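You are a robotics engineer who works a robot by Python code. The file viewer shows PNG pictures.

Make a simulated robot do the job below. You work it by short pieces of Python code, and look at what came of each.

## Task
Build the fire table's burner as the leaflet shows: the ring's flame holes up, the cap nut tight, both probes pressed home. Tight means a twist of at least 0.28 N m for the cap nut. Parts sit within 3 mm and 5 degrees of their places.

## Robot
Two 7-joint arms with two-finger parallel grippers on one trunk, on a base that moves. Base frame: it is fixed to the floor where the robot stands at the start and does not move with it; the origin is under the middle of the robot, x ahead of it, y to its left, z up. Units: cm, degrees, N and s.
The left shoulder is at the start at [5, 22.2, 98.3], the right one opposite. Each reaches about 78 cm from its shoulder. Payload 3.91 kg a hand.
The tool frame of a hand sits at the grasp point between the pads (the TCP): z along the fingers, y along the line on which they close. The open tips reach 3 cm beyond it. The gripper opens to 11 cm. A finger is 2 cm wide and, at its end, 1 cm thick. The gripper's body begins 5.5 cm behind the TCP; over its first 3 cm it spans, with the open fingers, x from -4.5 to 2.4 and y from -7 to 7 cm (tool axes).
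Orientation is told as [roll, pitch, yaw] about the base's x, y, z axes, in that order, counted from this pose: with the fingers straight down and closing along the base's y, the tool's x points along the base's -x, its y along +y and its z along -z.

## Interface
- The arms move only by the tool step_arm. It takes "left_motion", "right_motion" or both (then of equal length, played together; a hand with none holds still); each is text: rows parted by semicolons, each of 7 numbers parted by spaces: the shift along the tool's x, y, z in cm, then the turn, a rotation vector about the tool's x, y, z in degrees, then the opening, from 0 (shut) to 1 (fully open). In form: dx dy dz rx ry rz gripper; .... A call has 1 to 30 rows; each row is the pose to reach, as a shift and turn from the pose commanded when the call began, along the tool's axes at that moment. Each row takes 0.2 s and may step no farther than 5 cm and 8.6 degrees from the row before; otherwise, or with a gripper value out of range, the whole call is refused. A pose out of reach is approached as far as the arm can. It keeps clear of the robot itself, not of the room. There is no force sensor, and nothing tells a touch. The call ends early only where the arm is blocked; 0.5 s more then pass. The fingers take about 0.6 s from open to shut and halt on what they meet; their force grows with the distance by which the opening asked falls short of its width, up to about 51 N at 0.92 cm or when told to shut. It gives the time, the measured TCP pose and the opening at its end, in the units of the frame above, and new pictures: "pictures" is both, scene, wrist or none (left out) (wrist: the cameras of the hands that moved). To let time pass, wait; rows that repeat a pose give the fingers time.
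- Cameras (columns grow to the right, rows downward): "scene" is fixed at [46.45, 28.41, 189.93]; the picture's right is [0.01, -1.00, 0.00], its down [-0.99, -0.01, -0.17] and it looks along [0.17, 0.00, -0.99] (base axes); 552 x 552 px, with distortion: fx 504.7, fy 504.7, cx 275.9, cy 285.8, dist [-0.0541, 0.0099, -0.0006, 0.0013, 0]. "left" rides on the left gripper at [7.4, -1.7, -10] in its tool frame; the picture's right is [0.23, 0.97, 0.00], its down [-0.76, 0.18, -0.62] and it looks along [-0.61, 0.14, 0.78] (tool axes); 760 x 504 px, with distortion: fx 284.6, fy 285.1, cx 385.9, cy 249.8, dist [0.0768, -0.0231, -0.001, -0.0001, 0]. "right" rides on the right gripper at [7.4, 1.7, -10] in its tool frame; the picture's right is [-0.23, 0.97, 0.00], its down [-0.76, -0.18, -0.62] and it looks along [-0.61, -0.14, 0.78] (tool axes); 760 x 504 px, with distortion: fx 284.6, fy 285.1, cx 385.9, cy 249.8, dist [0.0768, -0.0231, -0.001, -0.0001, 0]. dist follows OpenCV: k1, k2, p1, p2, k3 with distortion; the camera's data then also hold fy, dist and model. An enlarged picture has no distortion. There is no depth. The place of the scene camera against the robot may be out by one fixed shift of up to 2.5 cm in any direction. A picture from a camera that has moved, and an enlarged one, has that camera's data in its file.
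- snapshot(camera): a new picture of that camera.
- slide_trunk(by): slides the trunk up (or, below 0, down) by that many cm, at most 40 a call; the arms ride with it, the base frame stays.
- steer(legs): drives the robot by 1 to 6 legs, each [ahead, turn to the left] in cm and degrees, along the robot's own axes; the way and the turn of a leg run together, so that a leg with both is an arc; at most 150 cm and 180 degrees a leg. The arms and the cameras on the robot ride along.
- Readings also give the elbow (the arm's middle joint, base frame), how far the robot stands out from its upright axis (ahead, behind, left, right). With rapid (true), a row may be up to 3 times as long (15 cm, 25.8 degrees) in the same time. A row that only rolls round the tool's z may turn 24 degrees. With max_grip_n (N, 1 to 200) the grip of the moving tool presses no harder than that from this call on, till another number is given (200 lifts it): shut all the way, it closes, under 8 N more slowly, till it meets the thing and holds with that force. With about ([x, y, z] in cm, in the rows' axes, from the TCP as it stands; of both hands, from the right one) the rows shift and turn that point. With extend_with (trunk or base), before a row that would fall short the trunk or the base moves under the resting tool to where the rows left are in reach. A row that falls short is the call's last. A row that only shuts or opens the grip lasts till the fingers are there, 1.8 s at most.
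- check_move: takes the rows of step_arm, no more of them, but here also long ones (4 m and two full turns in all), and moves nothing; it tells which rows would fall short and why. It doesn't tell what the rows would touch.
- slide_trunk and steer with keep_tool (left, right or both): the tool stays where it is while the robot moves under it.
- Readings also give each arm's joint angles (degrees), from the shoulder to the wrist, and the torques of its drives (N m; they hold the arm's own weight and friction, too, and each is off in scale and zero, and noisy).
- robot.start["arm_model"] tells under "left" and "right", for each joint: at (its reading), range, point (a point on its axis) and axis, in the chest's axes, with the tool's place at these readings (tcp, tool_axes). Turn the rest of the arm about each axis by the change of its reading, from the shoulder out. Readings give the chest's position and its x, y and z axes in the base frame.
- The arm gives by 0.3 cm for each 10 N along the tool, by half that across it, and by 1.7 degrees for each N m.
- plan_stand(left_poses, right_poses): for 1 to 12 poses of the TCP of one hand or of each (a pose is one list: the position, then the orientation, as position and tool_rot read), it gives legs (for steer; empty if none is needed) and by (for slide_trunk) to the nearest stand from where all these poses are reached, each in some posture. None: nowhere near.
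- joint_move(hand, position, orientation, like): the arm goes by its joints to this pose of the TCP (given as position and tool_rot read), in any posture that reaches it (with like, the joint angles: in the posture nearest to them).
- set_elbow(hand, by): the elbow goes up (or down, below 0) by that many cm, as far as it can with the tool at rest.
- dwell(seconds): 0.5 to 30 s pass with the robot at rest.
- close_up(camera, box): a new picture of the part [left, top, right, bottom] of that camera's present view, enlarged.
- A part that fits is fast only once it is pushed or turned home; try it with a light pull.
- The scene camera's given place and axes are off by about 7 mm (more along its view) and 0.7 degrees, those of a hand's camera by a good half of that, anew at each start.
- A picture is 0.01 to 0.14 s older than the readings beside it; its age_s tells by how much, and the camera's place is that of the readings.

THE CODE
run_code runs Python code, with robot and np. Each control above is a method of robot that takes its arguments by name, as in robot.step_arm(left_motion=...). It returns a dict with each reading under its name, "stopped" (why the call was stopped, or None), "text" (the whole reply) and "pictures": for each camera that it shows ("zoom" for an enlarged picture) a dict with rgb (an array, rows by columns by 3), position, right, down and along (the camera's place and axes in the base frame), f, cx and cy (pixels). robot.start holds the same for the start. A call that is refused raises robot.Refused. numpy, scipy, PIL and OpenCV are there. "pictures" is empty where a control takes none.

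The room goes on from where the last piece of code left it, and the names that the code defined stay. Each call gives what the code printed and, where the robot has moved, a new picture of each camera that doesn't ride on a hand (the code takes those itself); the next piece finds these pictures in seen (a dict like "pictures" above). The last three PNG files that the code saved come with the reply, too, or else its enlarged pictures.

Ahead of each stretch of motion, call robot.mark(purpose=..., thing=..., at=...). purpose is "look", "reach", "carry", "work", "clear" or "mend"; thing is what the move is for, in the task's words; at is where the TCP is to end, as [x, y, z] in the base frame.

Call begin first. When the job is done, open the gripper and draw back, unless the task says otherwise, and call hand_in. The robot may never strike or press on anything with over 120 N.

Request:
begin()

```text
The code runs in /workdir/runs/start0.
clock: 0.0
left_position: [39.44, 27.27, 115.92]
left_tool_rot: [0.0, 0.0, 0.0]
left_opening: 10.98
left_joint angles: [-22.6, 146.7, 51.0, 68.7, 137.0, -114.9, 26.6]
left_joint torques: [7.41, 3.55, 3.34, -3.08, 0.02, 0.04, -0.08]
left_elbow: [16.16, 37.14, 121.66]
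right_position: [39.65, -7.38, 110.15]
right_tool_rot: [0.0, 0.0, 0.0]
right_opening: 10.98
right_joint angles: [127.7, 18.9, -83.5, 75.2, -57.6, 115.2, -114.2]
right_joint torques: [10.38, 0.91, 4.55, -2.44, 0.08, 0.02, -0.01]
right_elbow: [27.63, -30.14, 116.21]
trunk travel left (down, up): [-22.5, 25.7]
robot x, y, heading: [-0.1, -0.41, -0.2]
stands out: [44.2, 29.3, 44.5, 36.5]
chest position: [-0.05, 0.03, 98.3]
chest axes: [[1.0, 0.0, 0.0], [0.0, 1.0, 0.0], [0.0, 0.0, 1.0]]
at 0 s; pictures: scene
```

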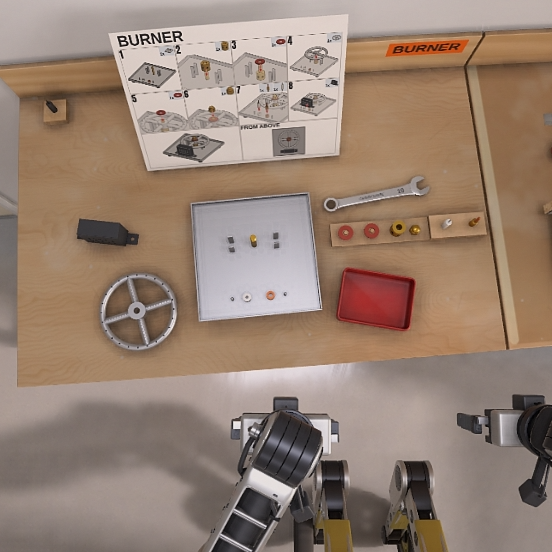

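```python
from PIL import Image
import cv2
print(robot.start.keys())
print(robot.start['arm_model'])
for k,v in robot.start['pictures']['scene'].items():
    if k!='rgb': print(k,v)
def zoom(cam,box,name):
    r=robot.close_up(camera=cam,box=box)
    p=r['pictures']['zoom']
    Image.fromarray(p['rgb']).save(name)
    return p
z1=zoom('scene',[105,10,355,180],'leaf.png')
print(z1['rgb'].shape,{k:v for k,v in z1.items() if k!='rgb'})
z2=zoom('scene',[115,35,245,135],'leaf1.png')
z3=zoom('scene',[225,25,355,125],'leaf2.png')
```

```text
dict_keys(['stopped', 'text', 'clock', 'left_position', 'left_tool_rot', 'left_opening', 'left_joint angles', 'left_joint torques', 'left_elbow', 'right_position', 'right_tool_rot', 'right_opening', 'right_joint angles', 'right_joint torques', 'right_elbow', 'trunk travel left (down, up)', 'robot x, y, heading', 'stands out', 'chest position', 'chest axes', 'pictures', 'arm_model'])
{'left': {'at': [-22.6, 146.67, 50.98, 68.69, 137.01, -114.91, 26.62], 'range': [[-66.0, 170.0], [-23.0, 147.0], [-147.0, 147.0], [2.0, 144.0], [-164.0, 164.0], [-115.0, 115.0], [-172.0, 172.0]], 'point': [[5.0, 15.78, 0.0], [5.0, 22.22, 0.0], [7.87, 27.13, 6.89], [16.05, 37.28, 23.26], [23.58, 35.04, 28.48], [39.46, 27.11, 36.74], [39.47, 27.11, 31.24]], 'axis': [[0.0, -1.0, 0.0], [0.9232, 0.0, -0.3843], [-0.3211, -0.5494, -0.7714], [0.5843, 0.5261, -0.6179], [-0.811, 0.4051, -0.4221], [-0.4467, -0.8947, -0.0003], [-0.001, 0.0001, 1.0]], 'slides': [False, False, False, False, False, False, False], 'tcp': [39.48, 27.1, 17.74], 'tool_axes': [[-1.0, -0.0016, -0.001], [-0.0016, 1.0, -0.0001], [0.001, -0.0001, -1.0]]}, 'right': {'at': [127.67, 18.93, -83.47, 75.2, -57.55, 115.16, -114.16], 'range': [[-66.0, 170.0], [-23.0, 147.0], [-147.0, 147.0], [2.0, 144.0], [-164.0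, 164.0], [-115.0, 115.0], [-172.0, 172.0]], 'point': [[5.0, -15.78, 0.0], [5.0, -22.22, 0.0], [11.68, -25.12, 5.16], [27.65, -30.0, 17.78], [32.42, -23.5, 22.67], [39.68, -7.33, 30.99], [39.68, -7.33, 25.49]], 'axis': [[0.0, -1.0, 0.0], [0.6111, 0.0, -0.7915], [0.7487, -0.3244, 0.5781], [-0.6364, -0.1076, 0.7638], [0.3707, 0.8257, 0.4252], [-0.9123, 0.4095, 0.0001], [0.0, 0.0001, -1.0]], 'slides': [False, False, False, False, False, False, False], 'tcp': [39.68, -7.32, 11.99], 'tool_axes': [[-1.0, 0.0002, 0.0], [0.0002, 1.0, 0.0001], [0.0, 0.0001, -1.0]]}}
position [ 46.45  28.41 189.93]
right [ 0.0135 -0.9999  0.    ]
down [-0.9852 -0.0133 -0.1706]
along [ 0.1706  0.0023 -0.9853]
f 504.7
cx 275.9
cy 285.8
fy 504.7
dist [-0.0541  0.0099 -0.0006  0.0013  0.    ]
model radial
age_s 0.029
(552, 552, 3) {'position': array([ 46.45,  28.41, 189.93]), 'right': array([ 0.0135, -0.9999,  0.    ]), 'down': array([-0.9852, -0.0133, -0.1706]), 'along': array([ 0.1706,  0.0023, -0.9853]), 'f': 1092.0, 'cx': 378.5, 'cy': 641.2, 'age_s': 0.029}
at 0 s; pictures: leaf.png, leaf1.png, leaf2.png
```

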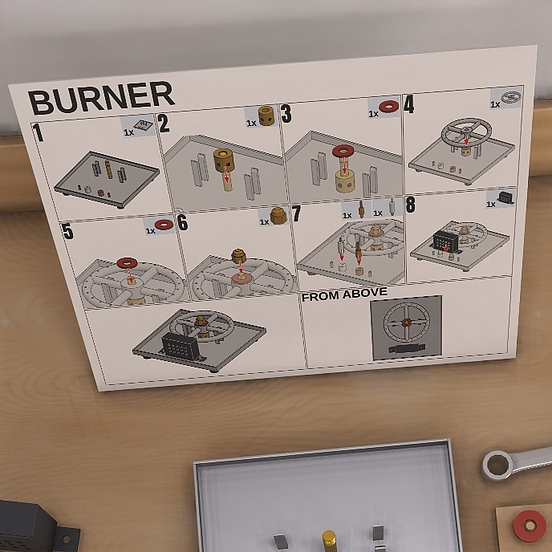

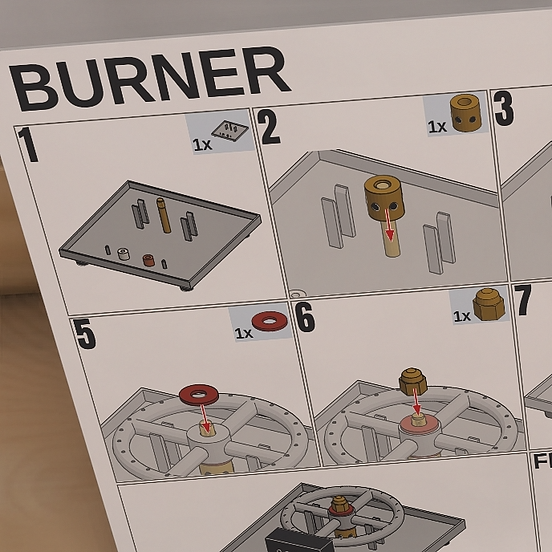

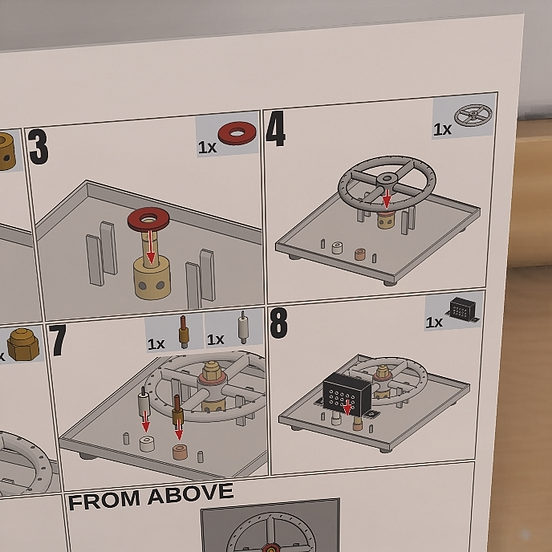

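```python
z1=zoom('scene',[232,72,292,132],'a.png')
z2=zoom('scene',[283,68,343,128],'b.png')
z3=zoom('scene',[155,115,235,175],'c.png')
```

```text
at 0 s; pictures: a.png, b.png, c.png
```

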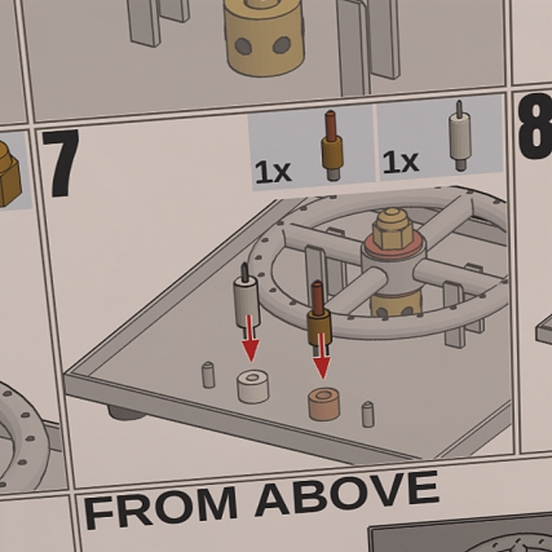

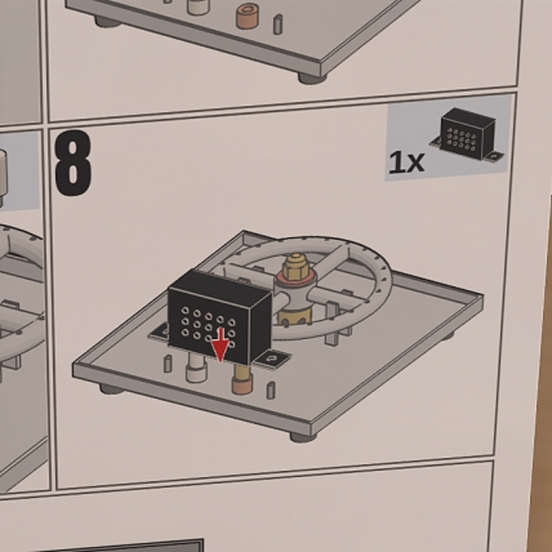

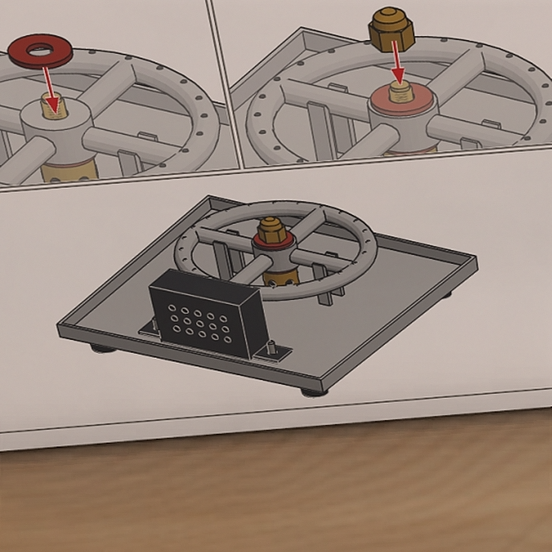

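```python
z1=zoom('scene',[260,115,320,170],'a.png')
z2=zoom('scene',[185,185,330,330],'b.png')
z3=zoom('scene',[320,160,500,340],'c.png')
```

```text
at 0 s; pictures: a.png, b.png, c.png
```

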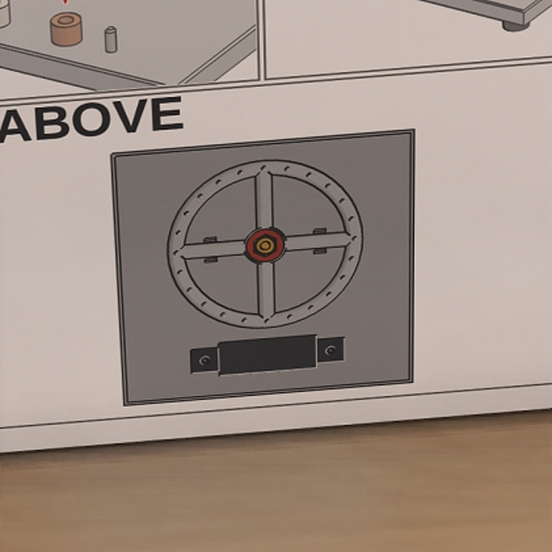

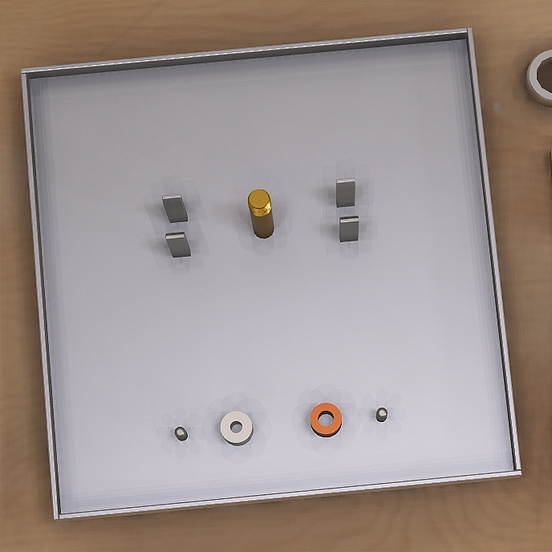

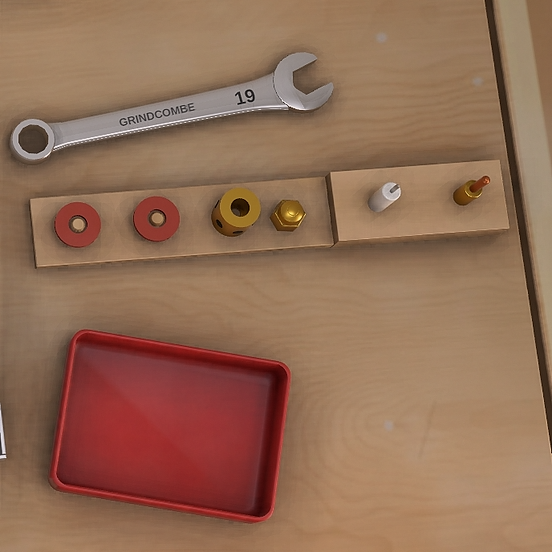

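```python
z1=zoom('scene',[90,262,190,362],'a.png')
z2=zoom('scene',[65,190,155,280],'b.png')
z3=zoom('scene',[400,180,490,270],'c.png')
```

```text
at 0 s; pictures: a.png, b.png, c.png
```

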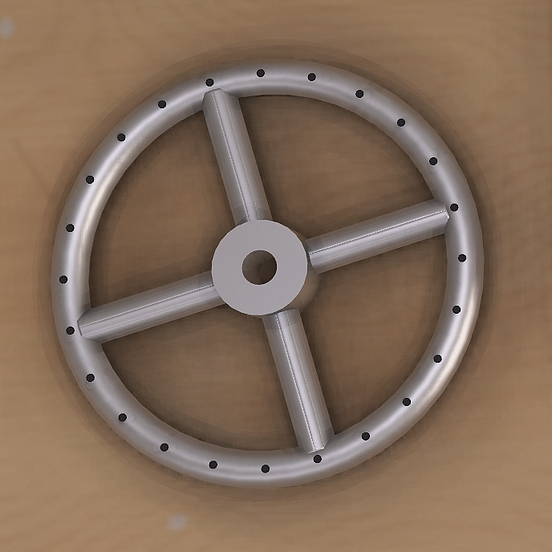

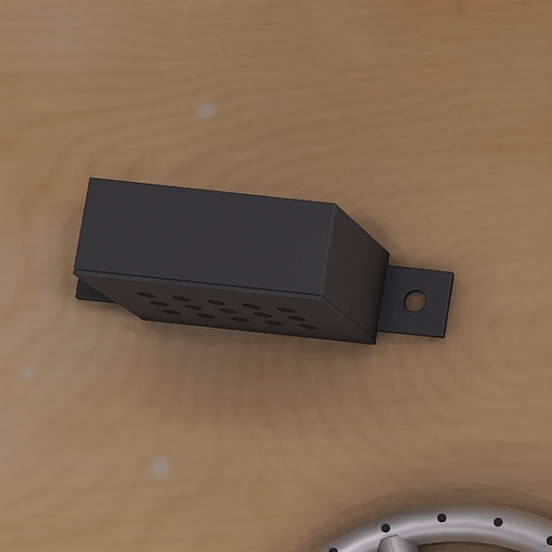

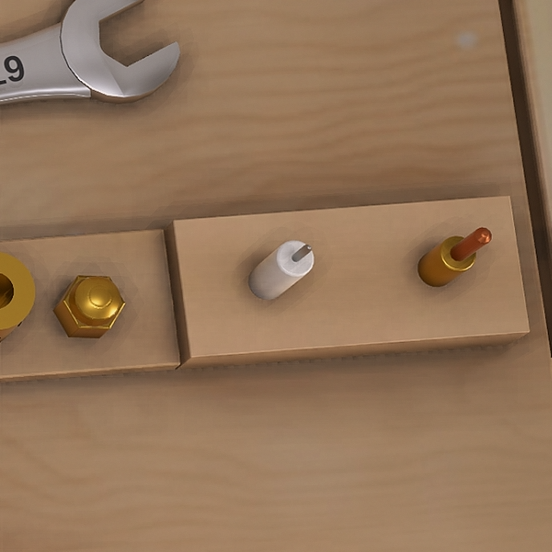

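```python
def snap(cam,name=None):
    r=robot.snapshot(camera=cam)
    p=r['pictures'][cam]
    if name: Image.fromarray(p['rgb']).save(name)
    return p
L0=snap('left','l.png'); R0=snap('right','r.png')
print({k:v for k,v in L0.items() if k!='rgb'})
print({k:v for k,v in R0.items() if k!='rgb'})
z3=zoom('scene',[330,190,430,270],'c.png')
```

```text
{'position': array([ 32.16,  25.39, 126.01]), 'right': array([-2.301e-01,  9.732e-01,  3.000e-04]), 'down': array([0.7619, 0.18  , 0.6222]), 'along': array([ 0.6054,  0.1434, -0.7829]), 'f': 284.6, 'cx': 385.9, 'cy': 249.8, 'fy': 285.1, 'dist': array([ 0.0768, -0.0231, -0.001 , -0.0001,  0.    ]), 'model': 'radial', 'age_s': 0.026}
{'position': array([ 32.42,  -5.69, 120.29]), 'right': array([ 2.268e-01,  9.739e-01, -9.000e-04]), 'down': array([ 0.762 , -0.1769,  0.6229]), 'along': array([ 0.6065, -0.1419, -0.7823]), 'f': 284.6, 'cx': 385.9, 'cy': 249.8, 'fy': 285.1, 'dist': array([ 0.0768, -0.0231, -0.001 , -0.0001,  0.    ]), 'model': 'radial', 'age_s': 0.034}
at 0 s; pictures: l.png, r.png, c.png
```

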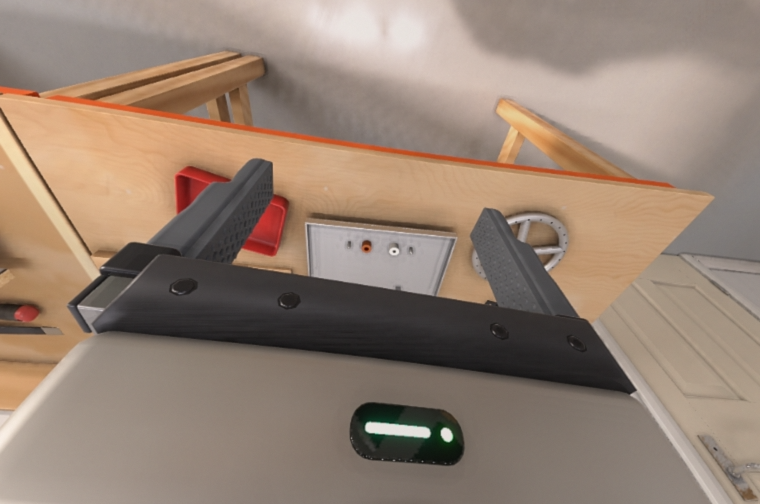

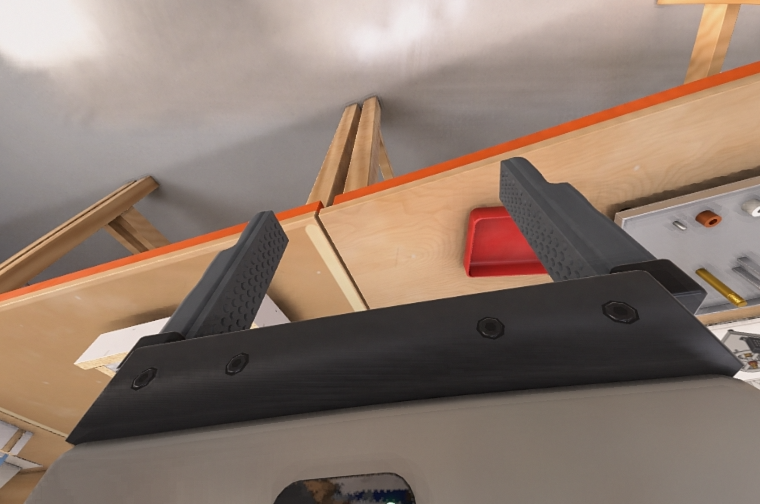

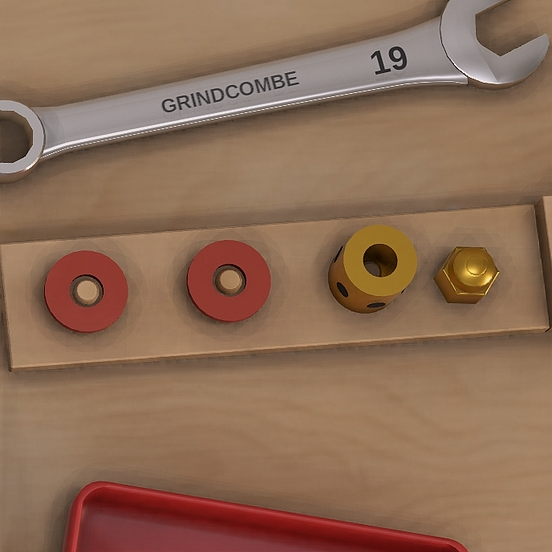

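```python
from scipy.spatial.transform import Rotation as Rot
def K(p): return np.array([[p['f'],0,p['cx']],[0,p.get('fy',p['f']),p['cy']],[0,0,1.]])
def D(p): return np.array(p['dist'],float) if 'dist' in p else np.zeros(5)
def RM(p): return np.array([p['right'],p['down'],p['along']],float)
def ray(p,uv):
    n=cv2.undistortPointsIter(np.array([[uv]],float),K(p),D(p),None,None,(cv2.TERM_CRITERIA_COUNT|cv2.TERM_CRITERIA_EPS,50,1e-9))[0,0]
    d=RM(p).T@np.array([n[0],n[1],1.]); return np.array(p['position'],float),d/np.linalg.norm(d)
def onz(p,uv,z):
    o,d=ray(p,uv); return o+d*(z-o[2])/d[2]
def proj(p,X):
    X=np.atleast_2d(np.array(X,float)); c=(X-p['position'])@RM(p).T
    uv,_=cv2.projectPoints(c,np.zeros(3),np.zeros(3),K(p),D(p)); return uv[:,0].squeeze()
def tri(*obs):
    A=np.zeros((3,3));b=np.zeros(3);rs=[]
    for p,uv in obs:
        o,d=ray(p,uv);M=np.eye(3)-np.outer(d,d);A+=M;b+=M@o;rs.append((o,M))
    X=np.linalg.solve(A,b); return X,[round(float(np.linalg.norm(M@(X-o))),2) for o,M in rs]
np.set_printoptions(precision=2,suppress=True)
zl=zoom('left',[295,175,465,345],'a.png')
zr=zoom('right',[610,165,760,315],'b.png')
zs=zoom('scene',[185,185,330,330],'c.png')
print(zl['rgb'].shape,zr['rgb'].shape)
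```

```text
(505, 760, 3) (505, 760, 3)
at 0 s; pictures: a.png, b.png, c.png
```

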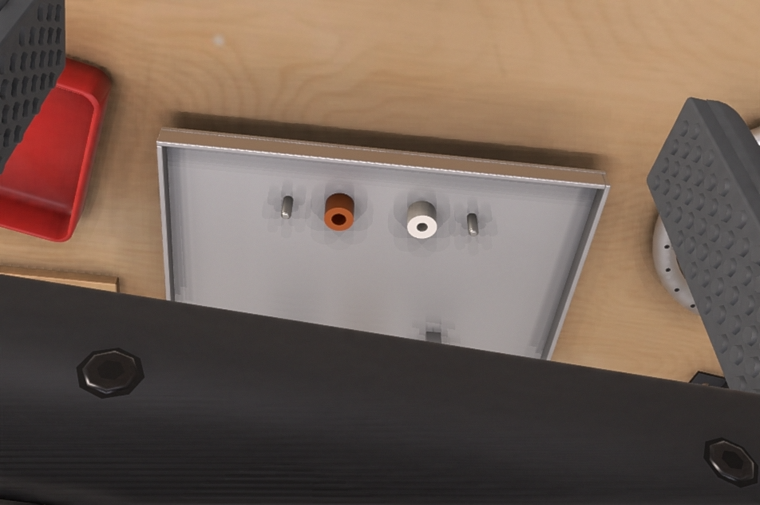

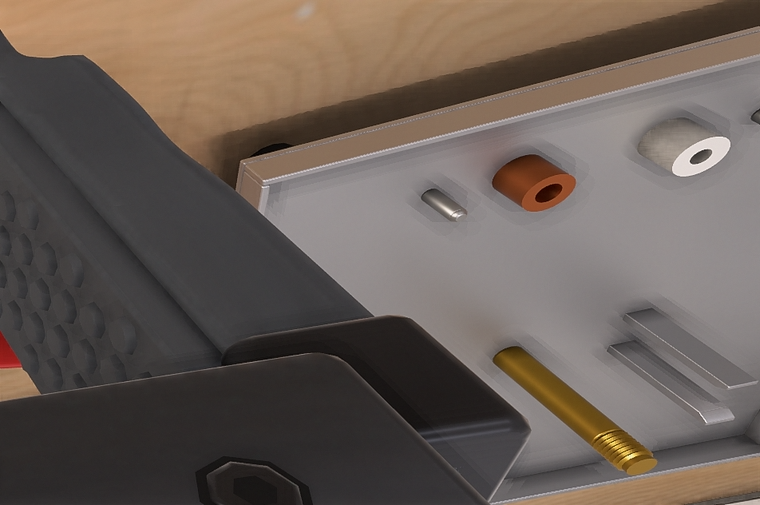

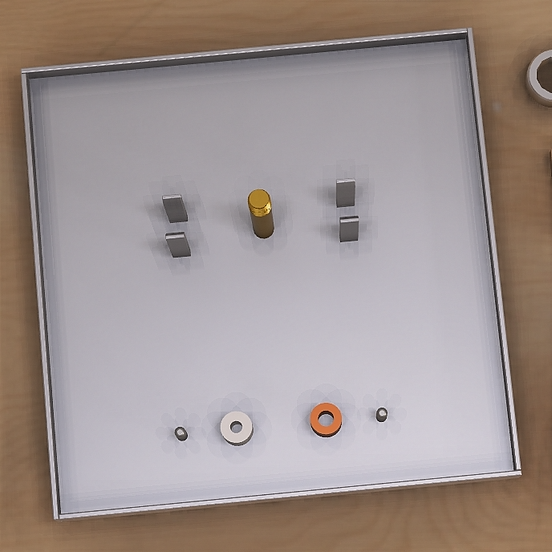

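```python
print('orange',tri((zl,(339,219)),(zr,(549,193))), tri((zl,(339,219)),(zr,(549,193)),(zs,(325.5,417.5))))
print('white',tri((zl,(422,227)),(zr,(701,156.5))), tri((zl,(422,227)),(zr,(701,156.5)),(zs,(236,426))))
print('corner',tri((zl,(158,143)),(zr,(265,183))), tri((zl,(158,143)),(zr,(265,183)),(zs,(521,472))))
print('stud top',tri((zr,(641,466)),(zs,(259,198))))
print('stud base',tri((zr,(508,358)),(zs,(263,229))))
print('spot',tri((zl,(217,41)),(zr,(305,12))))
for n,uv in [('o',(325.5,417.5)),('w',(236,426))]:
    for z in (76,78,80,82): print(n,onz(zs,uv,z))
```

```text
orange (array([61.45, 28.98, 89.  ]), [0.1, 0.1]) (array([62.03, 29.45, 88.4 ]), [0.44, 0.16, 0.32])
white (array([60.87, 33.58, 89.07]), [0.09, 0.09]) (array([61.52, 34.22, 88.38]), [0.49, 0.19, 0.34])
corner (array([58.91, 18.85, 88.63]), [0.08, 0.08]) (array([59.25, 19.05, 88.27]), [0.3, 0.09, 0.23])
stud top (array([72.91, 33.29, 93.49]), [0.03, 0.03])
stud base (array([72.97, 33.32, 87.  ]), [0.09, 0.09])
spot (array([54.01, 20.92, 85.37]), [0.0, 0.0])
o [64.09 29.9  76.  ]
o [63.78 29.88 78.  ]
o [63.47 29.85 80.  ]
o [63.16 29.82 82.  ]
w [63.5  35.28 76.  ]
w [63.2  35.16 78.  ]
w [62.9  35.04 80.  ]
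w [62.6  34.92 82.  ]
at 0 s; pictures: none, as the robot has not moved
```

```python
S0=robot.start['pictures']['scene']
for n,uv,z in [('edgeL',(18,386),85),('edgeR',(505,350),85),('ring',(137,310.5),88),('shield',(98,229),91),('w1',(345.5,233),86.5),('w2',(371.5,231),86.5),('mixer',(399,227),88.5),('nut',(415,229.5),88),('pw',(448,222),90),('po',(475,221),90),('stud',(253.5,237),93.5),('panNL',(199,321),88.3),('panNR',(322,309),88.3),('panFL',(191,203),88.3),('panFR',(309,193),88.3),('leafL',(147,170),85),('leafR',(339,155),85),('kneeL',(332,470),40),('kneeR',(414,470),40)]:
    print(n,onz(S0,uv,z))
Lp=[[58,57,91,0,0,0],[58,57,102,0,0,0],[72.5,33,94,0,0,0],[72.5,33,104,0,0,0],[73,63,93,0,0,0],[73,63,104,0,0,0],[61.5,32,93,0,0,0],[61.5,32,104,0,0,0]]
Rp=[[73,14,89,0,0,0],[73,3,90,0,0,0],[74,-12,91,0,0,0],[74,-12,100,0,0,0],[72.5,33,91,0,0,0],[72.5,33,103,0,0,0],[61.5,34,92,0,0,0],[61.5,29,100,0,0,0]]
r=robot.plan_stand(left_poses=Lp,right_poses=Rp); print(r['text'])
```

```text
edgeL [42.78 81.92 85.  ]
edgeR [ 51.66 -19.29  85.  ]
ring [58.59 56.96 88.  ]
shield [74.87 65.21 91.  ]
w1 [75.92 14.05 86.5 ]
w2 [76.44  8.51 86.5 ]
mixer [76.81  3.12 88.5 ]
nut [76.47 -0.36 88.  ]
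pw [77.61 -6.73 90.  ]
po [ 77.92 -12.4   90.  ]
stud [72.86 33.19 93.5 ]
panNL [56.61 44.11 88.3 ]
panNR [59.4  19.23 88.3 ]
panFL [81.53 46.81 88.3 ]
panFR [84.05 21.92 88.3 ]
leafL [90.23 57.54 85.  ]
leafR [94.24 15.07 85.  ]
kneeL [19.21 12.04 40.  ]
kneeR [ 19.38 -11.48  40.  ]
legs: [[0.0, 45.0], [42.43, 0.0], [0.0, -45.0]]
by: 20.0
at 0 s; pictures: scene
```

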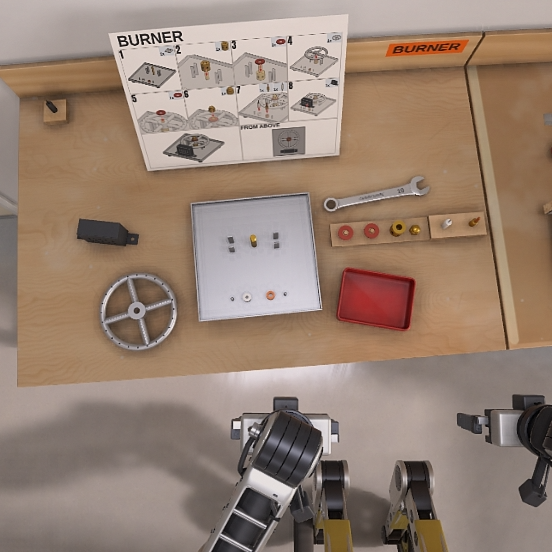

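```python
from scipy.optimize import least_squares
AM=robot.start['arm_model']
def fk(hand,q,pts=False):
    m=AM[hand]; R=np.eye(3); t=np.zeros(3); P=[]
    for i in range(7):
        a=np.array(m['axis'][i]);a=a/np.linalg.norm(a);p=np.array(m['point'][i])
        P.append(R@p+t)
        Ri=Rot.from_rotvec(a*np.radians(q[i]-m['at'][i])).as_matrix()
        t=R@(p-Ri@p)+t; R=R@Ri
    T=R@np.array(m['tcp'])+t; A=R@np.array(m['tool_axes']).T
    return (T,A,P) if pts else (T,A)
R00=np.diag([-1.,1,-1])
def Rtool(rpy): return Rot.from_euler('xyz',rpy,degrees=True).as_matrix()@R00
def ik(hand,pos,R,chest,head,q0=None):
    m=AM[hand]; rg=np.array(m['range']); H=Rot.from_euler('z',head,degrees=True).as_matrix()
    p=H.T@(np.array(pos)-chest); Rr=H.T@R
    q0=np.clip(np.array(m['at'] if q0 is None else q0,float),rg[:,0]+1,rg[:,1]-1)
    def f(q):
        T,A=fk(hand,q); return np.r_[T-p,Rot.from_matrix(A@Rr.T).as_rotvec()*30,(q-q0)*0.001]
    s=least_squares(f,q0,bounds=(rg[:,0],rg[:,1])); return s.x,np.linalg.norm(s.fun[:6])
for chest,head in [((26,27,112),5),((28,27,118),5),((24,27,112),5)]:
    print(chest)
    for hand,ps in [('left',[(58.6,57,91,-30),(72.9,33.2,95,-39),(74.9,64,93,-6),(62,32,93,6),(62,32,104,6)]),('right',[(76.8,3,90,5),(78,-12.4,91,5),(78,-12.4,100,5),(72.9,33.2,92,5),(72.9,33.2,104,5),(62,34,93,5)])]:
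        for p in ps:
            q,e=ik(hand,p[:3],Rtool([0,0,p[3]]),np.array(chest,float),head); print('  ',hand,p,np.round(q),round(e,2))
```

```text
(26, 27, 112)
   left (58.6, 57, 91, -30) [-48. 120.  36. 125.  98. -66.  19.] 0.0
   left (72.9, 33.2, 95, -39) [-66. 147.  67. 105. 107. -67.  22.] 9.57
   left (74.9, 64, 93, -6) [-62. 138.  42.  78. 118. -69.  11.] 0.0
   left (62, 32, 93, 6) [-66. 147.  67. 121. 103. -66.  84.] 7.08
   left (62, 32, 104, 6) [-66. 147.  86. 116. 111. -83.  83.] 5.77
   right (76.8, 3, 90, 5) [  97.   52. -105.   91.  -86.   80. -142.] 0.0
   right (78, -12.4, 91, 5) [  98.   63. -106.   76.  -84.   82. -168.] 0.0
   right (78, -12.4, 100, 5) [ 107.   62. -102.   75.  -83.   95. -168.] 0.0
   right (72.9, 33.2, 92, 5) [  97.    6. -102.   75.  -81.   81. -112.] 0.0
   right (72.9, 33.2, 104, 5) [ 108.    6.  -95.   71.  -72.   93. -115.] 0.0
   right (62, 34, 93, 5) [  99.    8. -100.  100.  -82.   80.  -90.] 0.0
(28, 27, 118)
   left (58.6, 57, 91, -30) [-58. 120.  33. 127.  86. -59.  25.] 0.0
   left (72.9, 33.2, 95, -39) [-66. 147.  59. 110. 103. -58.  26.] 10.24
   left (74.9, 64, 93, -6) [-66. 137.  38.  83. 115. -60.  14.] 0.0
   left (62, 32, 93, 6) [-66. 147.  58. 126.  96. -56.  87.] 8.54
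   left (62, 32, 104, 6) [-66. 147.  77. 122. 107. -74.  86.] 5.69
   right (76.8, 3, 90, 5) [  91.   53. -109.   94.  -90.   72. -139.] 0.0
   right (78, -12.4, 91, 5) [  93.   65. -109.   81.  -86.   74. -166.] 0.0
   right (78, -12.4, 100, 5) [ 102.   67. -105.   83.  -85.   87. -165.] 0.0
   right (72.9, 33.2, 92, 5) [  91.    7. -105.   79.  -86.   76. -108.] 0.0
   right (72.9, 33.2, 104, 5) [ 103.    8.  -98.   80.  -76.   86. -109.] 0.0
   right (62, 34, 93, 5) [  92.    7. -104.  102.  -91.   77.  -85.] 0.0
(24, 27, 112)
   left (58.6, 57, 91, -30) [-50. 123.  38. 121. 100. -65.  17.] 0.0
   left (72.9, 33.2, 95, -39) [-66. 147.  66. 103. 107. -66.  20.] 10.51
   left (74.9, 64, 93, -6) [-65. 142.  43.  71. 120. -70.   8.] 0.0
   left (62, 32, 93, 6) [-66. 147.  67. 118. 103. -65.  81.] 7.6
   left (62, 32, 104, 6) [-66. 147.  84. 113. 111. -83.  80.] 6.31
   right (76.8, 3, 90, 5) [  96.   48. -105.   84.  -85.   80. -145.] 0.0
   right (78, -12.4, 91, 5) [  97.   59. -105.   70.  -83.   83. -170.] 0.0
   right (78, -12.4, 100, 5) [ 106.   58. -102.   68.  -83.   95. -171.] 0.0
   right (72.9, 33.2, 92, 5) [  96.    5. -102.   69.  -80.   82. -117.] 0.0
   right (72.9, 33.2, 104, 5) [ 107.    4.  -96.   65.  -72.   93. -119.] 0.0
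   right (62, 34, 93, 5) [  99.    8. -100.   96.  -82.   81.  -94.] 0.0
at 0 s; pictures: none, as the robot has not moved
```

```python
rng=np.random.default_rng(0)
def margin(hand,q):
    rg=np.array(AM[hand]['range']); return float(np.min(np.minimum(q-rg[:,0],rg[:,1]-q)))
for chest,head in [((26,27,112),5),((28,20,112),5),((28,20,105),5),((28,15,112),5)]:
    print(chest)
    for p in [(58.6,57,91,0),(72.9,33.2,95,0),(74.9,64,93,-6),(62,32,93,6)]:
        sols=[]
        for q0 in [AM['left']['at'],[100,30,-100,90,80,-80,100],[100,30,100,90,80,80,100],[100,30,100,90,-80,-80,0],[100,30,-100,90,-80,80,0],[-20,120,70,90,130,-100,20]]:
            q,e=ik('left',p[:3],Rtool([0,0,p[3]]),np.array(chest,float),head,q0)
            if e<0.1: print('  ',p,np.round(q),round(margin('left',q)), np.round(fk('left',q,True)[2][3]))
```

```text
(26, 27, 112)
   (58.6, 57, 91, 0) [-47. 121.  35. 125.  98. -65.  49.] 19 [18. 47. 10.]
   (58.6, 57, 91, 0) [  99.   70. -104.  125.   89.  -83.   50.] 19 [17. 49.  1.]
   (58.6, 57, 91, 0) [ 100.   69. -106.  125.  -91.   83. -130.] 19 [17. 49.  2.]
   (58.6, 57, 91, 0) [-55. 117.  45. 125.  95. -71.  50.] 11 [18. 48.  7.]
   (72.9, 33.2, 95, 0) [ 95.  15. -94.  82.  95. -88.  62.] 27 [34. 28.  3.]
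   (72.9, 33.2, 95, 0) [  97.   14.  -96.   82.  -82.   87. -118.] 28 [34. 28.  3.]
   (74.9, 64, 93, -6) [-62. 138.  42.  78. 118. -69.  11.] 4 [26. 41. 10.]
   (74.9, 64, 93, -6) [ 95.  50. -98.  78.  94. -87.  16.] 28 [25. 44.  1.]
   (74.9, 64, 93, -6) [104. -23. 113.  78.  73.  76. 119.] 0 [32. 12.  6.]
   (74.9, 64, 93, -6) [ 104.  -23.  113.   78. -107.  -76.  -61.] 0 [32. 12.  6.]
   (74.9, 64, 93, -6) [  97.   50. -101.   78.  -84.   85. -164.] 8 [25. 44.  2.]
   (74.9, 64, 93, -6) [-66. 135.  50.  78. 112. -73.  13.] 0 [26. 42.  8.]
   (62, 32, 93, 6) [ 96.  20. -96. 109.  94. -84.  89.] 31 [34. 30.  3.]
   (62, 32, 93, 6) [ 98.  20. -98. 109. -85.  82. -91.] 33 [33. 30.  4.]
(28, 20, 112)
   (58.6, 57, 91, 0) [-39. 103.  30. 124.  93. -76.  36.] 20 [11. 51.  5.]
   (58.6, 57, 91, 0) [  99.   83. -103.  124.   88.  -85.   36.] 20 [11. 51.  0.]
   (58.6, 57, 91, 0) [127. -23. 134. 124.  72.  51.  94.] 0 [28. 12. 16.]
   (58.6, 57, 91, 0) [ 127.  -23.  134.  124. -108.  -51.  -86.] 0 [28. 12. 16.]
   (58.6, 57, 91, 0) [  99.   83. -104.  124.  -92.   85. -144.] 20 [11. 51.  0.]
   (58.6, 57, 91, 0) [-49. 100.  41. 124.  91. -79.  36.] 17 [11. 51.  3.]
   (72.9, 33.2, 95, 0) [ 97.  28. -95.  94.  96. -88.  60.] 27 [32. 35.  3.]
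   (72.9, 33.2, 95, 0) [  98.   28.  -97.   94.  -83.   86. -120.] 29 [32. 34.  4.]
   (74.9, 64, 93, -6) [-60. 131.  39.  75. 117. -70.   2.] 6 [23. 44.  9.]
   (74.9, 64, 93, -6) [ 95.  58. -98.  75.  94. -87.   6.] 28 [22. 46.  1.]
   (74.9, 64, 93, -6) [ 99. -15. 105.  75.  78.  81. 111.] 8 [34. 17.  4.]
   (74.9, 64, 93, -6) [ 97. -15. 101.  75. -99. -83. -70.] 8 [34. 16.  3.]
   (74.9, 64, 93, -6) [-65. 127.  49.  75. 110. -75.   4.] 1 [23. 45.  7.]
   (62, 32, 93, 6) [ 98.  34. -98. 120.  94. -83.  86.] 24 [31. 37.  3.]
   (62, 32, 93, 6) [  99.   34. -100.  120.  -86.   82.  -94.] 24 [30. 37.  4.]
(28, 20, 105)
   (58.6, 57, 91, 0) [-30. 103.  35. 123. 101. -88.  35.] 21 [10. 51.  6.]
   (58.6, 57, 91, 0) [105.  82. -96. 123.  97. -97.  36.] 18 [11. 51.  1.]
   (58.6, 57, 91, 0) [140. -23. 134. 123.  55.  55. 105.] 0 [24. 12. 21.]
   (58.6, 57, 91, 0) [ 140.  -23.  134.  123. -125.  -55.  -75.] 0 [24. 12. 21.]
   (58.6, 57, 91, 0) [ 105.   82.  -96.  123.  -83.   97. -144.] 18 [11. 51.  1.]
   (58.6, 57, 91, 0) [-40. 100.  47. 123. 100. -91.  35.] 21 [10. 51.  4.]
   (72.9, 33.2, 95, 0) [102.  27. -90.  91. 101. -95.  59.] 20 [32. 34.  6.]
   (72.9, 33.2, 95, 0) [ 103.   27.  -91.   91.  -78.   95. -121.] 20 [32. 34.  6.]
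   (74.9, 64, 93, -6) [-53. 131.  40.  74. 119. -79.   1.] 13 [22. 44. 11.]
   (74.9, 64, 93, -6) [102.  57. -95.  74.  95. -96.   6.] 19 [23. 46.  4.]
   (74.9, 64, 93, -6) [105. -15. 100.  73.  74.  88. 112.] 8 [33. 17.  7.]
   (74.9, 64, 93, -6) [ 104.  -15.   98.   73. -104.  -90.  -69.] 8 [33. 16.  7.]
   (74.9, 64, 93, -6) [-58. 128.  51.  74. 112. -84.   3.] 8 [22. 45.  9.]
   (62, 32, 93, 6) [-63. 147.  75. 118. 110. -80.  82.] 0 [28. 37. 11.]
   (62, 32, 93, 6) [104.  34. -91. 118. 104. -91.  85.] 24 [30. 37.  6.]
   (62, 32, 93, 6) [102.  34. -89. 118. -77.  92. -95.] 23 [30. 37.  6.]
   (62, 32, 93, 6) [-63. 147.  75. 118. 110. -80.  82.] 0 [28. 37. 11.]
(28, 15, 112)
   (58.6, 57, 91, 0) [-38.  95.  32. 118.  90. -83.  25.] 26 [ 8. 52.  2.]
   (58.6, 57, 91, 0) [  98.   87. -102.  118.   88.  -86.   25.] 26 [ 8. 52.  0.]
   (58.6, 57, 91, 0) [109. -23. 113. 118.  81.  69.  86.] 0 [32. 12.  8.]
   (58.6, 57, 91, 0) [109. -23. 113. 118. -99. -69. -94.] 0 [32. 12.  8.]
   (58.6, 57, 91, 0) [  99.   87. -103.  118.  -92.   86. -155.] 17 [ 8. 52.  0.]
   (58.6, 57, 91, 0) [-47.  94.  42. 118.  90. -84.  25.] 19 [ 8. 52.  1.]
   (72.9, 33.2, 95, 0) [ 97.  36. -96.  96.  96. -88.  55.] 27 [30. 38.  3.]
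   (72.9, 33.2, 95, 0) [  99.   36.  -98.   96.  -83.   86. -125.] 29 [30. 38.  4.]
   (74.9, 64, 93, -6) [-62. 129.  39.  66. 119. -72.  -8.] 4 [23. 45.  8.]
   (74.9, 64, 93, -6) [ 95.  58. -98.  66.  94. -87.  -3.] 28 [22. 47.  1.]
   (74.9, 64, 93, -6) [ 98.  -6. 103.  66.  77.  82. 110.] 17 [35. 21.  4.]
   (74.9, 64, 93, -6) [ 95.  -6.  98.  66. -98. -85. -70.] 17 [35. 21.  2.]
   (74.9, 64, 93, -6) [-66. 127.  47.  66. 113. -75.  -6.] 0 [23. 45.  6.]
   (62, 32, 93, 6) [-53. 147.  47. 123. 108. -58.  74.] 0 [26. 37. 15.]
   (62, 32, 93, 6) [  99.   44. -100.  123.   93.  -84.   79.] 21 [27. 42.  3.]
   (62, 32, 93, 6) [ 100.   44. -101.  123.  -86.   83. -101.] 21 [27. 42.  4.]
   (62, 32, 93, 6) [-58. 144.  53. 123. 105. -64.  76.] 3 [27. 39. 12.]
at 0 s; pictures: none, as the robot has not moved
```

```python
robot.mark(purpose="reach",thing="the burner's parts on the table",at=[67,19,122])
r=robot.slide_trunk(by=12); print(r['text'])
r=robot.steer(legs=[[6,48],[25,0],[6,-43]]); print(r['text'])
last=r
L1=snap('left','l.png'); R1=snap('right','r.png')
```

```text
clock: 2.0
left_position: [39.52, 27.12, 127.98]
left_tool_rot: [0.0, 0.1, 0.0]
left_opening: 10.98
left_joint angles: [-22.7, 146.6, 51.1, 68.8, 136.9, -114.9, 26.8]
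left_joint torques: [8.08, 3.73, 3.59, -3.29, 0.1, 0.0, -0.1]
left_elbow: [15.99, 37.34, 133.53]
right_position: [39.77, -7.26, 122.3]
right_tool_rot: [0.0, 0.0, 0.0]
right_opening: 10.98
right_joint angles: [127.6, 19.0, -83.5, 75.3, -57.6, 115.1, -114.1]
right_joint torques: [10.87, 0.31, 4.87, -2.56, 0.16, 0.12, -0.04]
right_elbow: [27.51, -30.0, 128.16]
trunk travel left (down, up): [-34.5, 13.7]
robot x, y, heading: [-0.1, -0.41, -0.2]
stands out: [44.2, 29.3, 44.6, 36.6]
chest position: [-0.09, -0.02, 110.22]
chest axes: [[1.0, 0.0, -0.0001], [0.0, 1.0, 0.0], [0.0001, 0.0, 1.0]]
clock: 8.2
left_position: [64.88, 53.37, 128.02]
left_tool_rot: [0.1, -0.1, 4.5]
left_opening: 10.98
left_joint angles: [-22.7, 146.7, 51.1, 68.6, 137.0, -115.0, 26.7]
left_joint torques: [8.5, 3.14, 3.32, -2.66, -0.1, 0.07, -0.1]
left_elbow: [40.61, 61.47, 133.42]
right_position: [67.67, 19.02, 122.32]
right_tool_rot: [0.0, 0.0, 4.5]
right_opening: 10.98
right_joint angles: [127.6, 19.0, -83.3, 75.2, -57.6, 115.3, -114.1]
right_joint torques: [10.44, 0.72, 4.56, -2.34, 0.08, 0.03, -0.01]
right_elbow: [57.34, -4.62, 128.33]
trunk travel left (down, up): [-34.5, 13.8]
robot x, y, heading: [27.21, 22.9, 4.4]
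stands out: [44.2, 29.3, 44.5, 36.6]
chest position: [27.4, 23.26, 110.3]
chest axes: [[0.9971, 0.0762, -0.0001], [-0.0762, 0.9971, 0.0001], [0.0001, -0.0001, 1.0]]
at 8 s; pictures: scene, l.png, r.png
```

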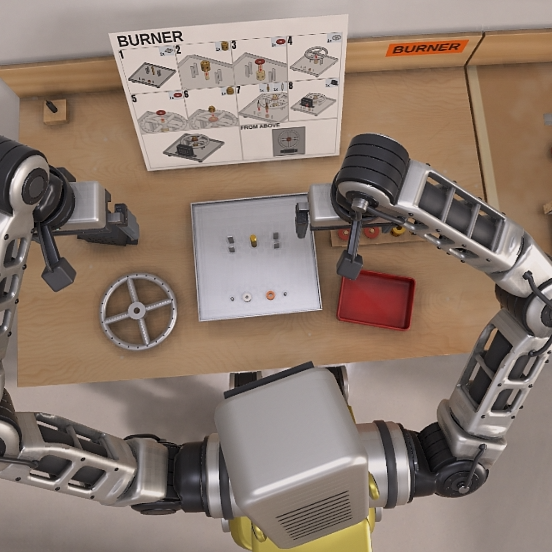

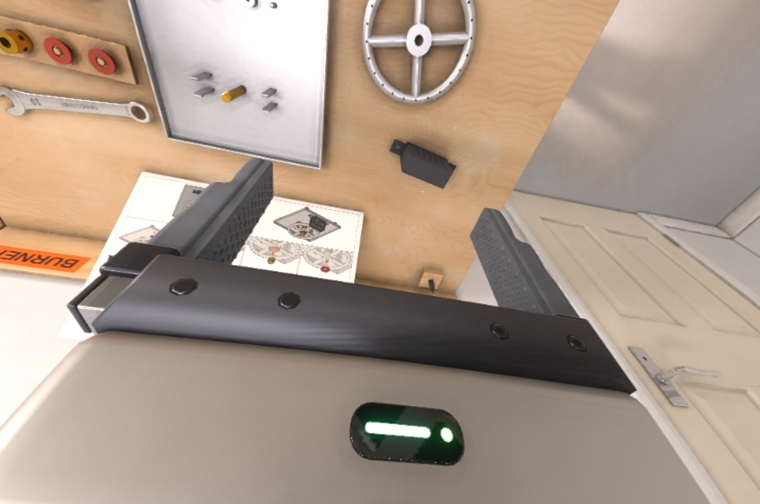

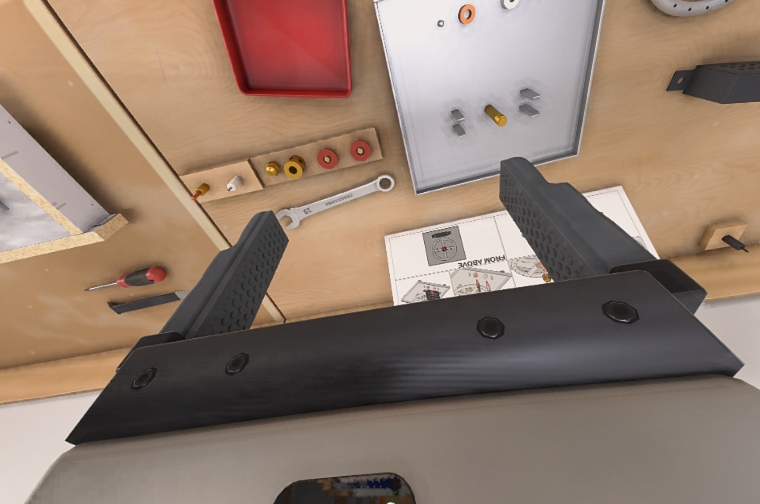

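```python
a=zoom('right',[180,120,400,230],'a.png')
b=zoom('right',[410,0,590,140],'b.png')
c=zoom('left',[375,120,475,195],'c.png')
for p in (a,b,c): print({k:v for k,v in p.items() if k!='rgb'})
```

```text
{'position': array([ 60.1 ,  19.96, 132.36]), 'right': array([0.15, 0.99, 0.  ]), 'down': array([ 0.77, -0.12,  0.62]), 'along': array([ 0.61, -0.09, -0.78]), 'f': 1013.0, 'cx': 709.6, 'cy': 513.0, 'age_s': 0.037}
{'position': array([ 60.1 ,  19.96, 132.36]), 'right': array([0.15, 0.99, 0.  ]), 'down': array([ 0.77, -0.12,  0.62]), 'along': array([ 0.61, -0.09, -0.78]), 'f': 1077.5, 'cx': -35.8, 'cy': 903.2, 'age_s': 0.037}
{'position': array([ 57.46,  51.06, 138.04]), 'right': array([-0.3 ,  0.95, -0.  ]), 'down': array([0.74, 0.24, 0.62]), 'along': array([ 0.6 ,  0.19, -0.78]), 'f': 1955.6, 'cx': 114.1, 'cy': 876.1, 'age_s': 0.03}
at 8 s; pictures: a.png, b.png, c.png
```

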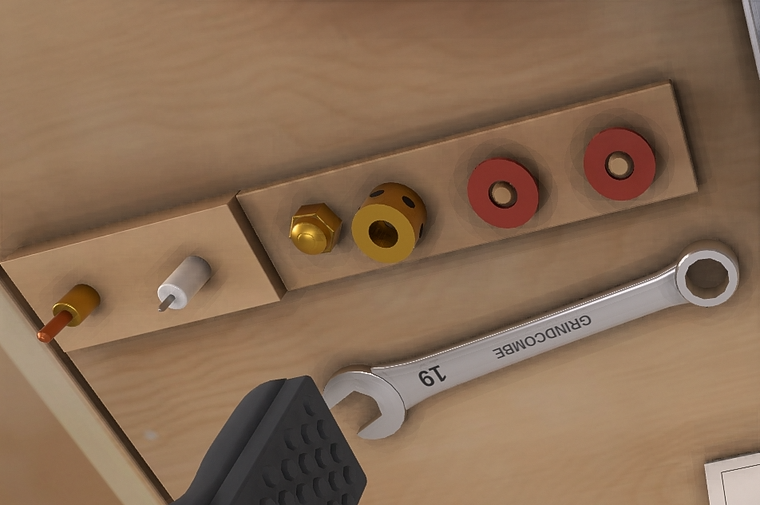

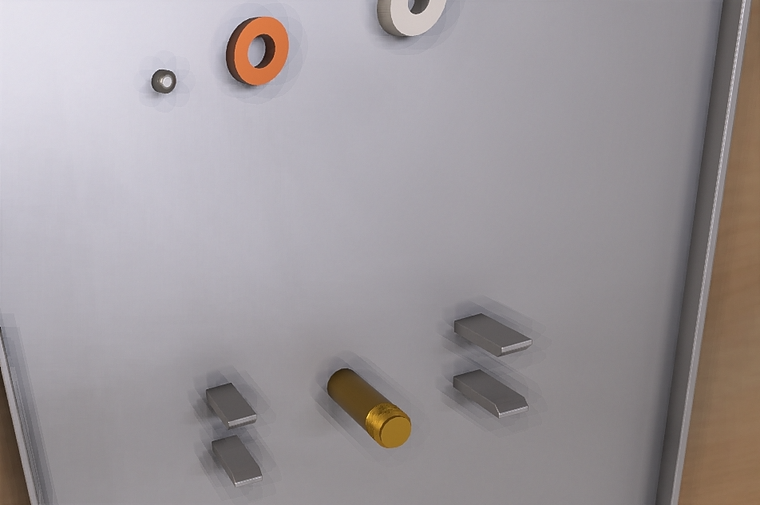

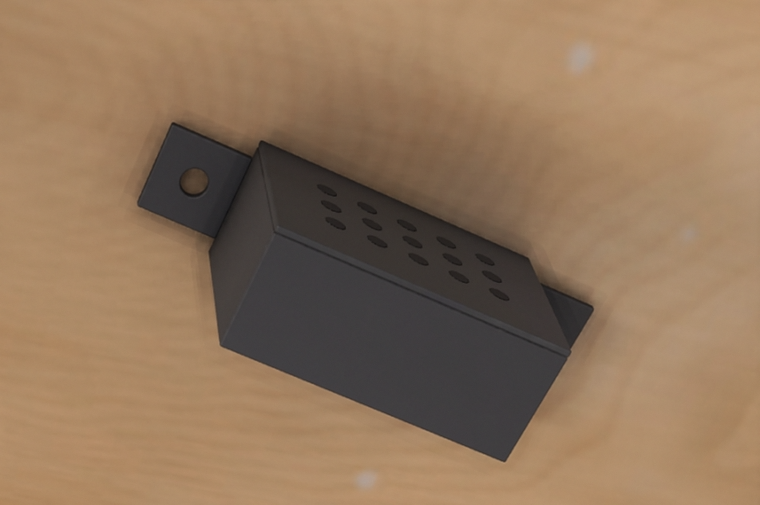

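```python
a=zoom('right',[690,210,760,270],'a.png')
b=zoom('left',[340,0,500,110],'b.png')
c=zoom('left',[0,10,140,100],'c.png')
```

```text
at 8 s; pictures: a.png, b.png, c.png
```

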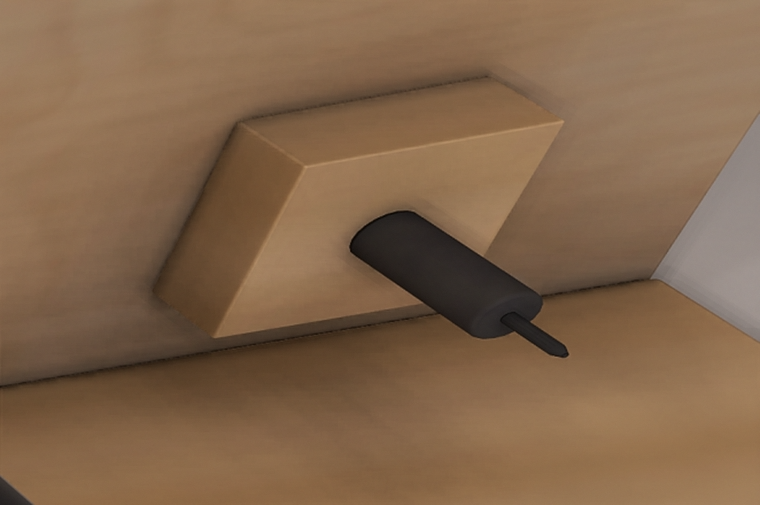

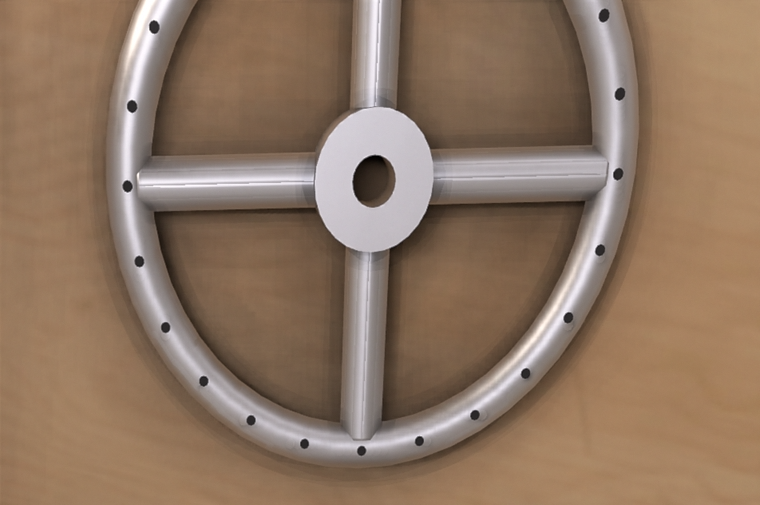

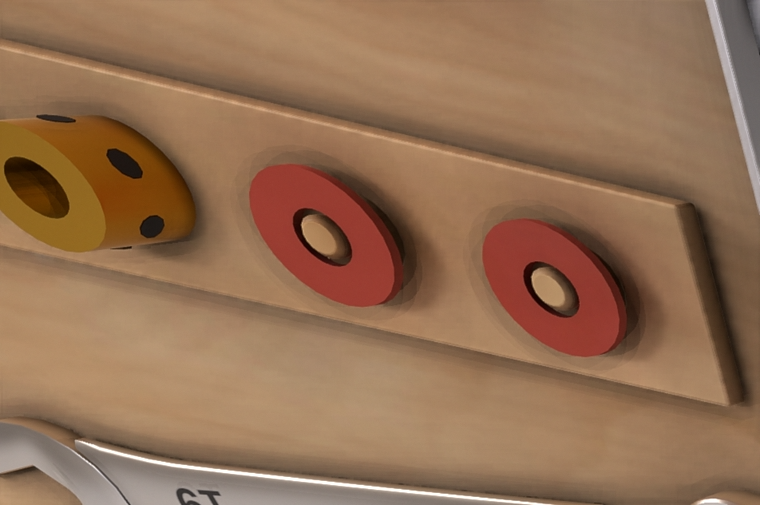

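```python
np.set_printoptions(precision=3,suppress=True)
for i in range(3):
    r=robot.snapshot(camera='right'); p=r['pictures']['right']
    print(r.keys()); print(r['text']); print(p['position'],p['right'],p['down'],p['along'])
import inspect
print([m for m in dir(robot) if not m.startswith('_')])
```

```text
dict_keys(['stopped', 'text', 'taken', 'pictures'])
taken
[ 60.1   19.96 132.36] [0.152 0.988 0.   ] [ 0.774 -0.119  0.622] [ 0.614 -0.094 -0.783]
dict_keys(['stopped', 'text', 'taken', 'pictures'])
taken
[ 60.1   19.96 132.36] [0.152 0.988 0.   ] [ 0.774 -0.119  0.622] [ 0.614 -0.094 -0.783]
dict_keys(['stopped', 'text', 'taken', 'pictures'])
taken
[ 60.1   19.96 132.36] [0.152 0.988 0.   ] [ 0.774 -0.119  0.622] [ 0.614 -0.094 -0.783]
['Refused', 'start']
at 8 s; pictures: none, as the robot has not moved
```

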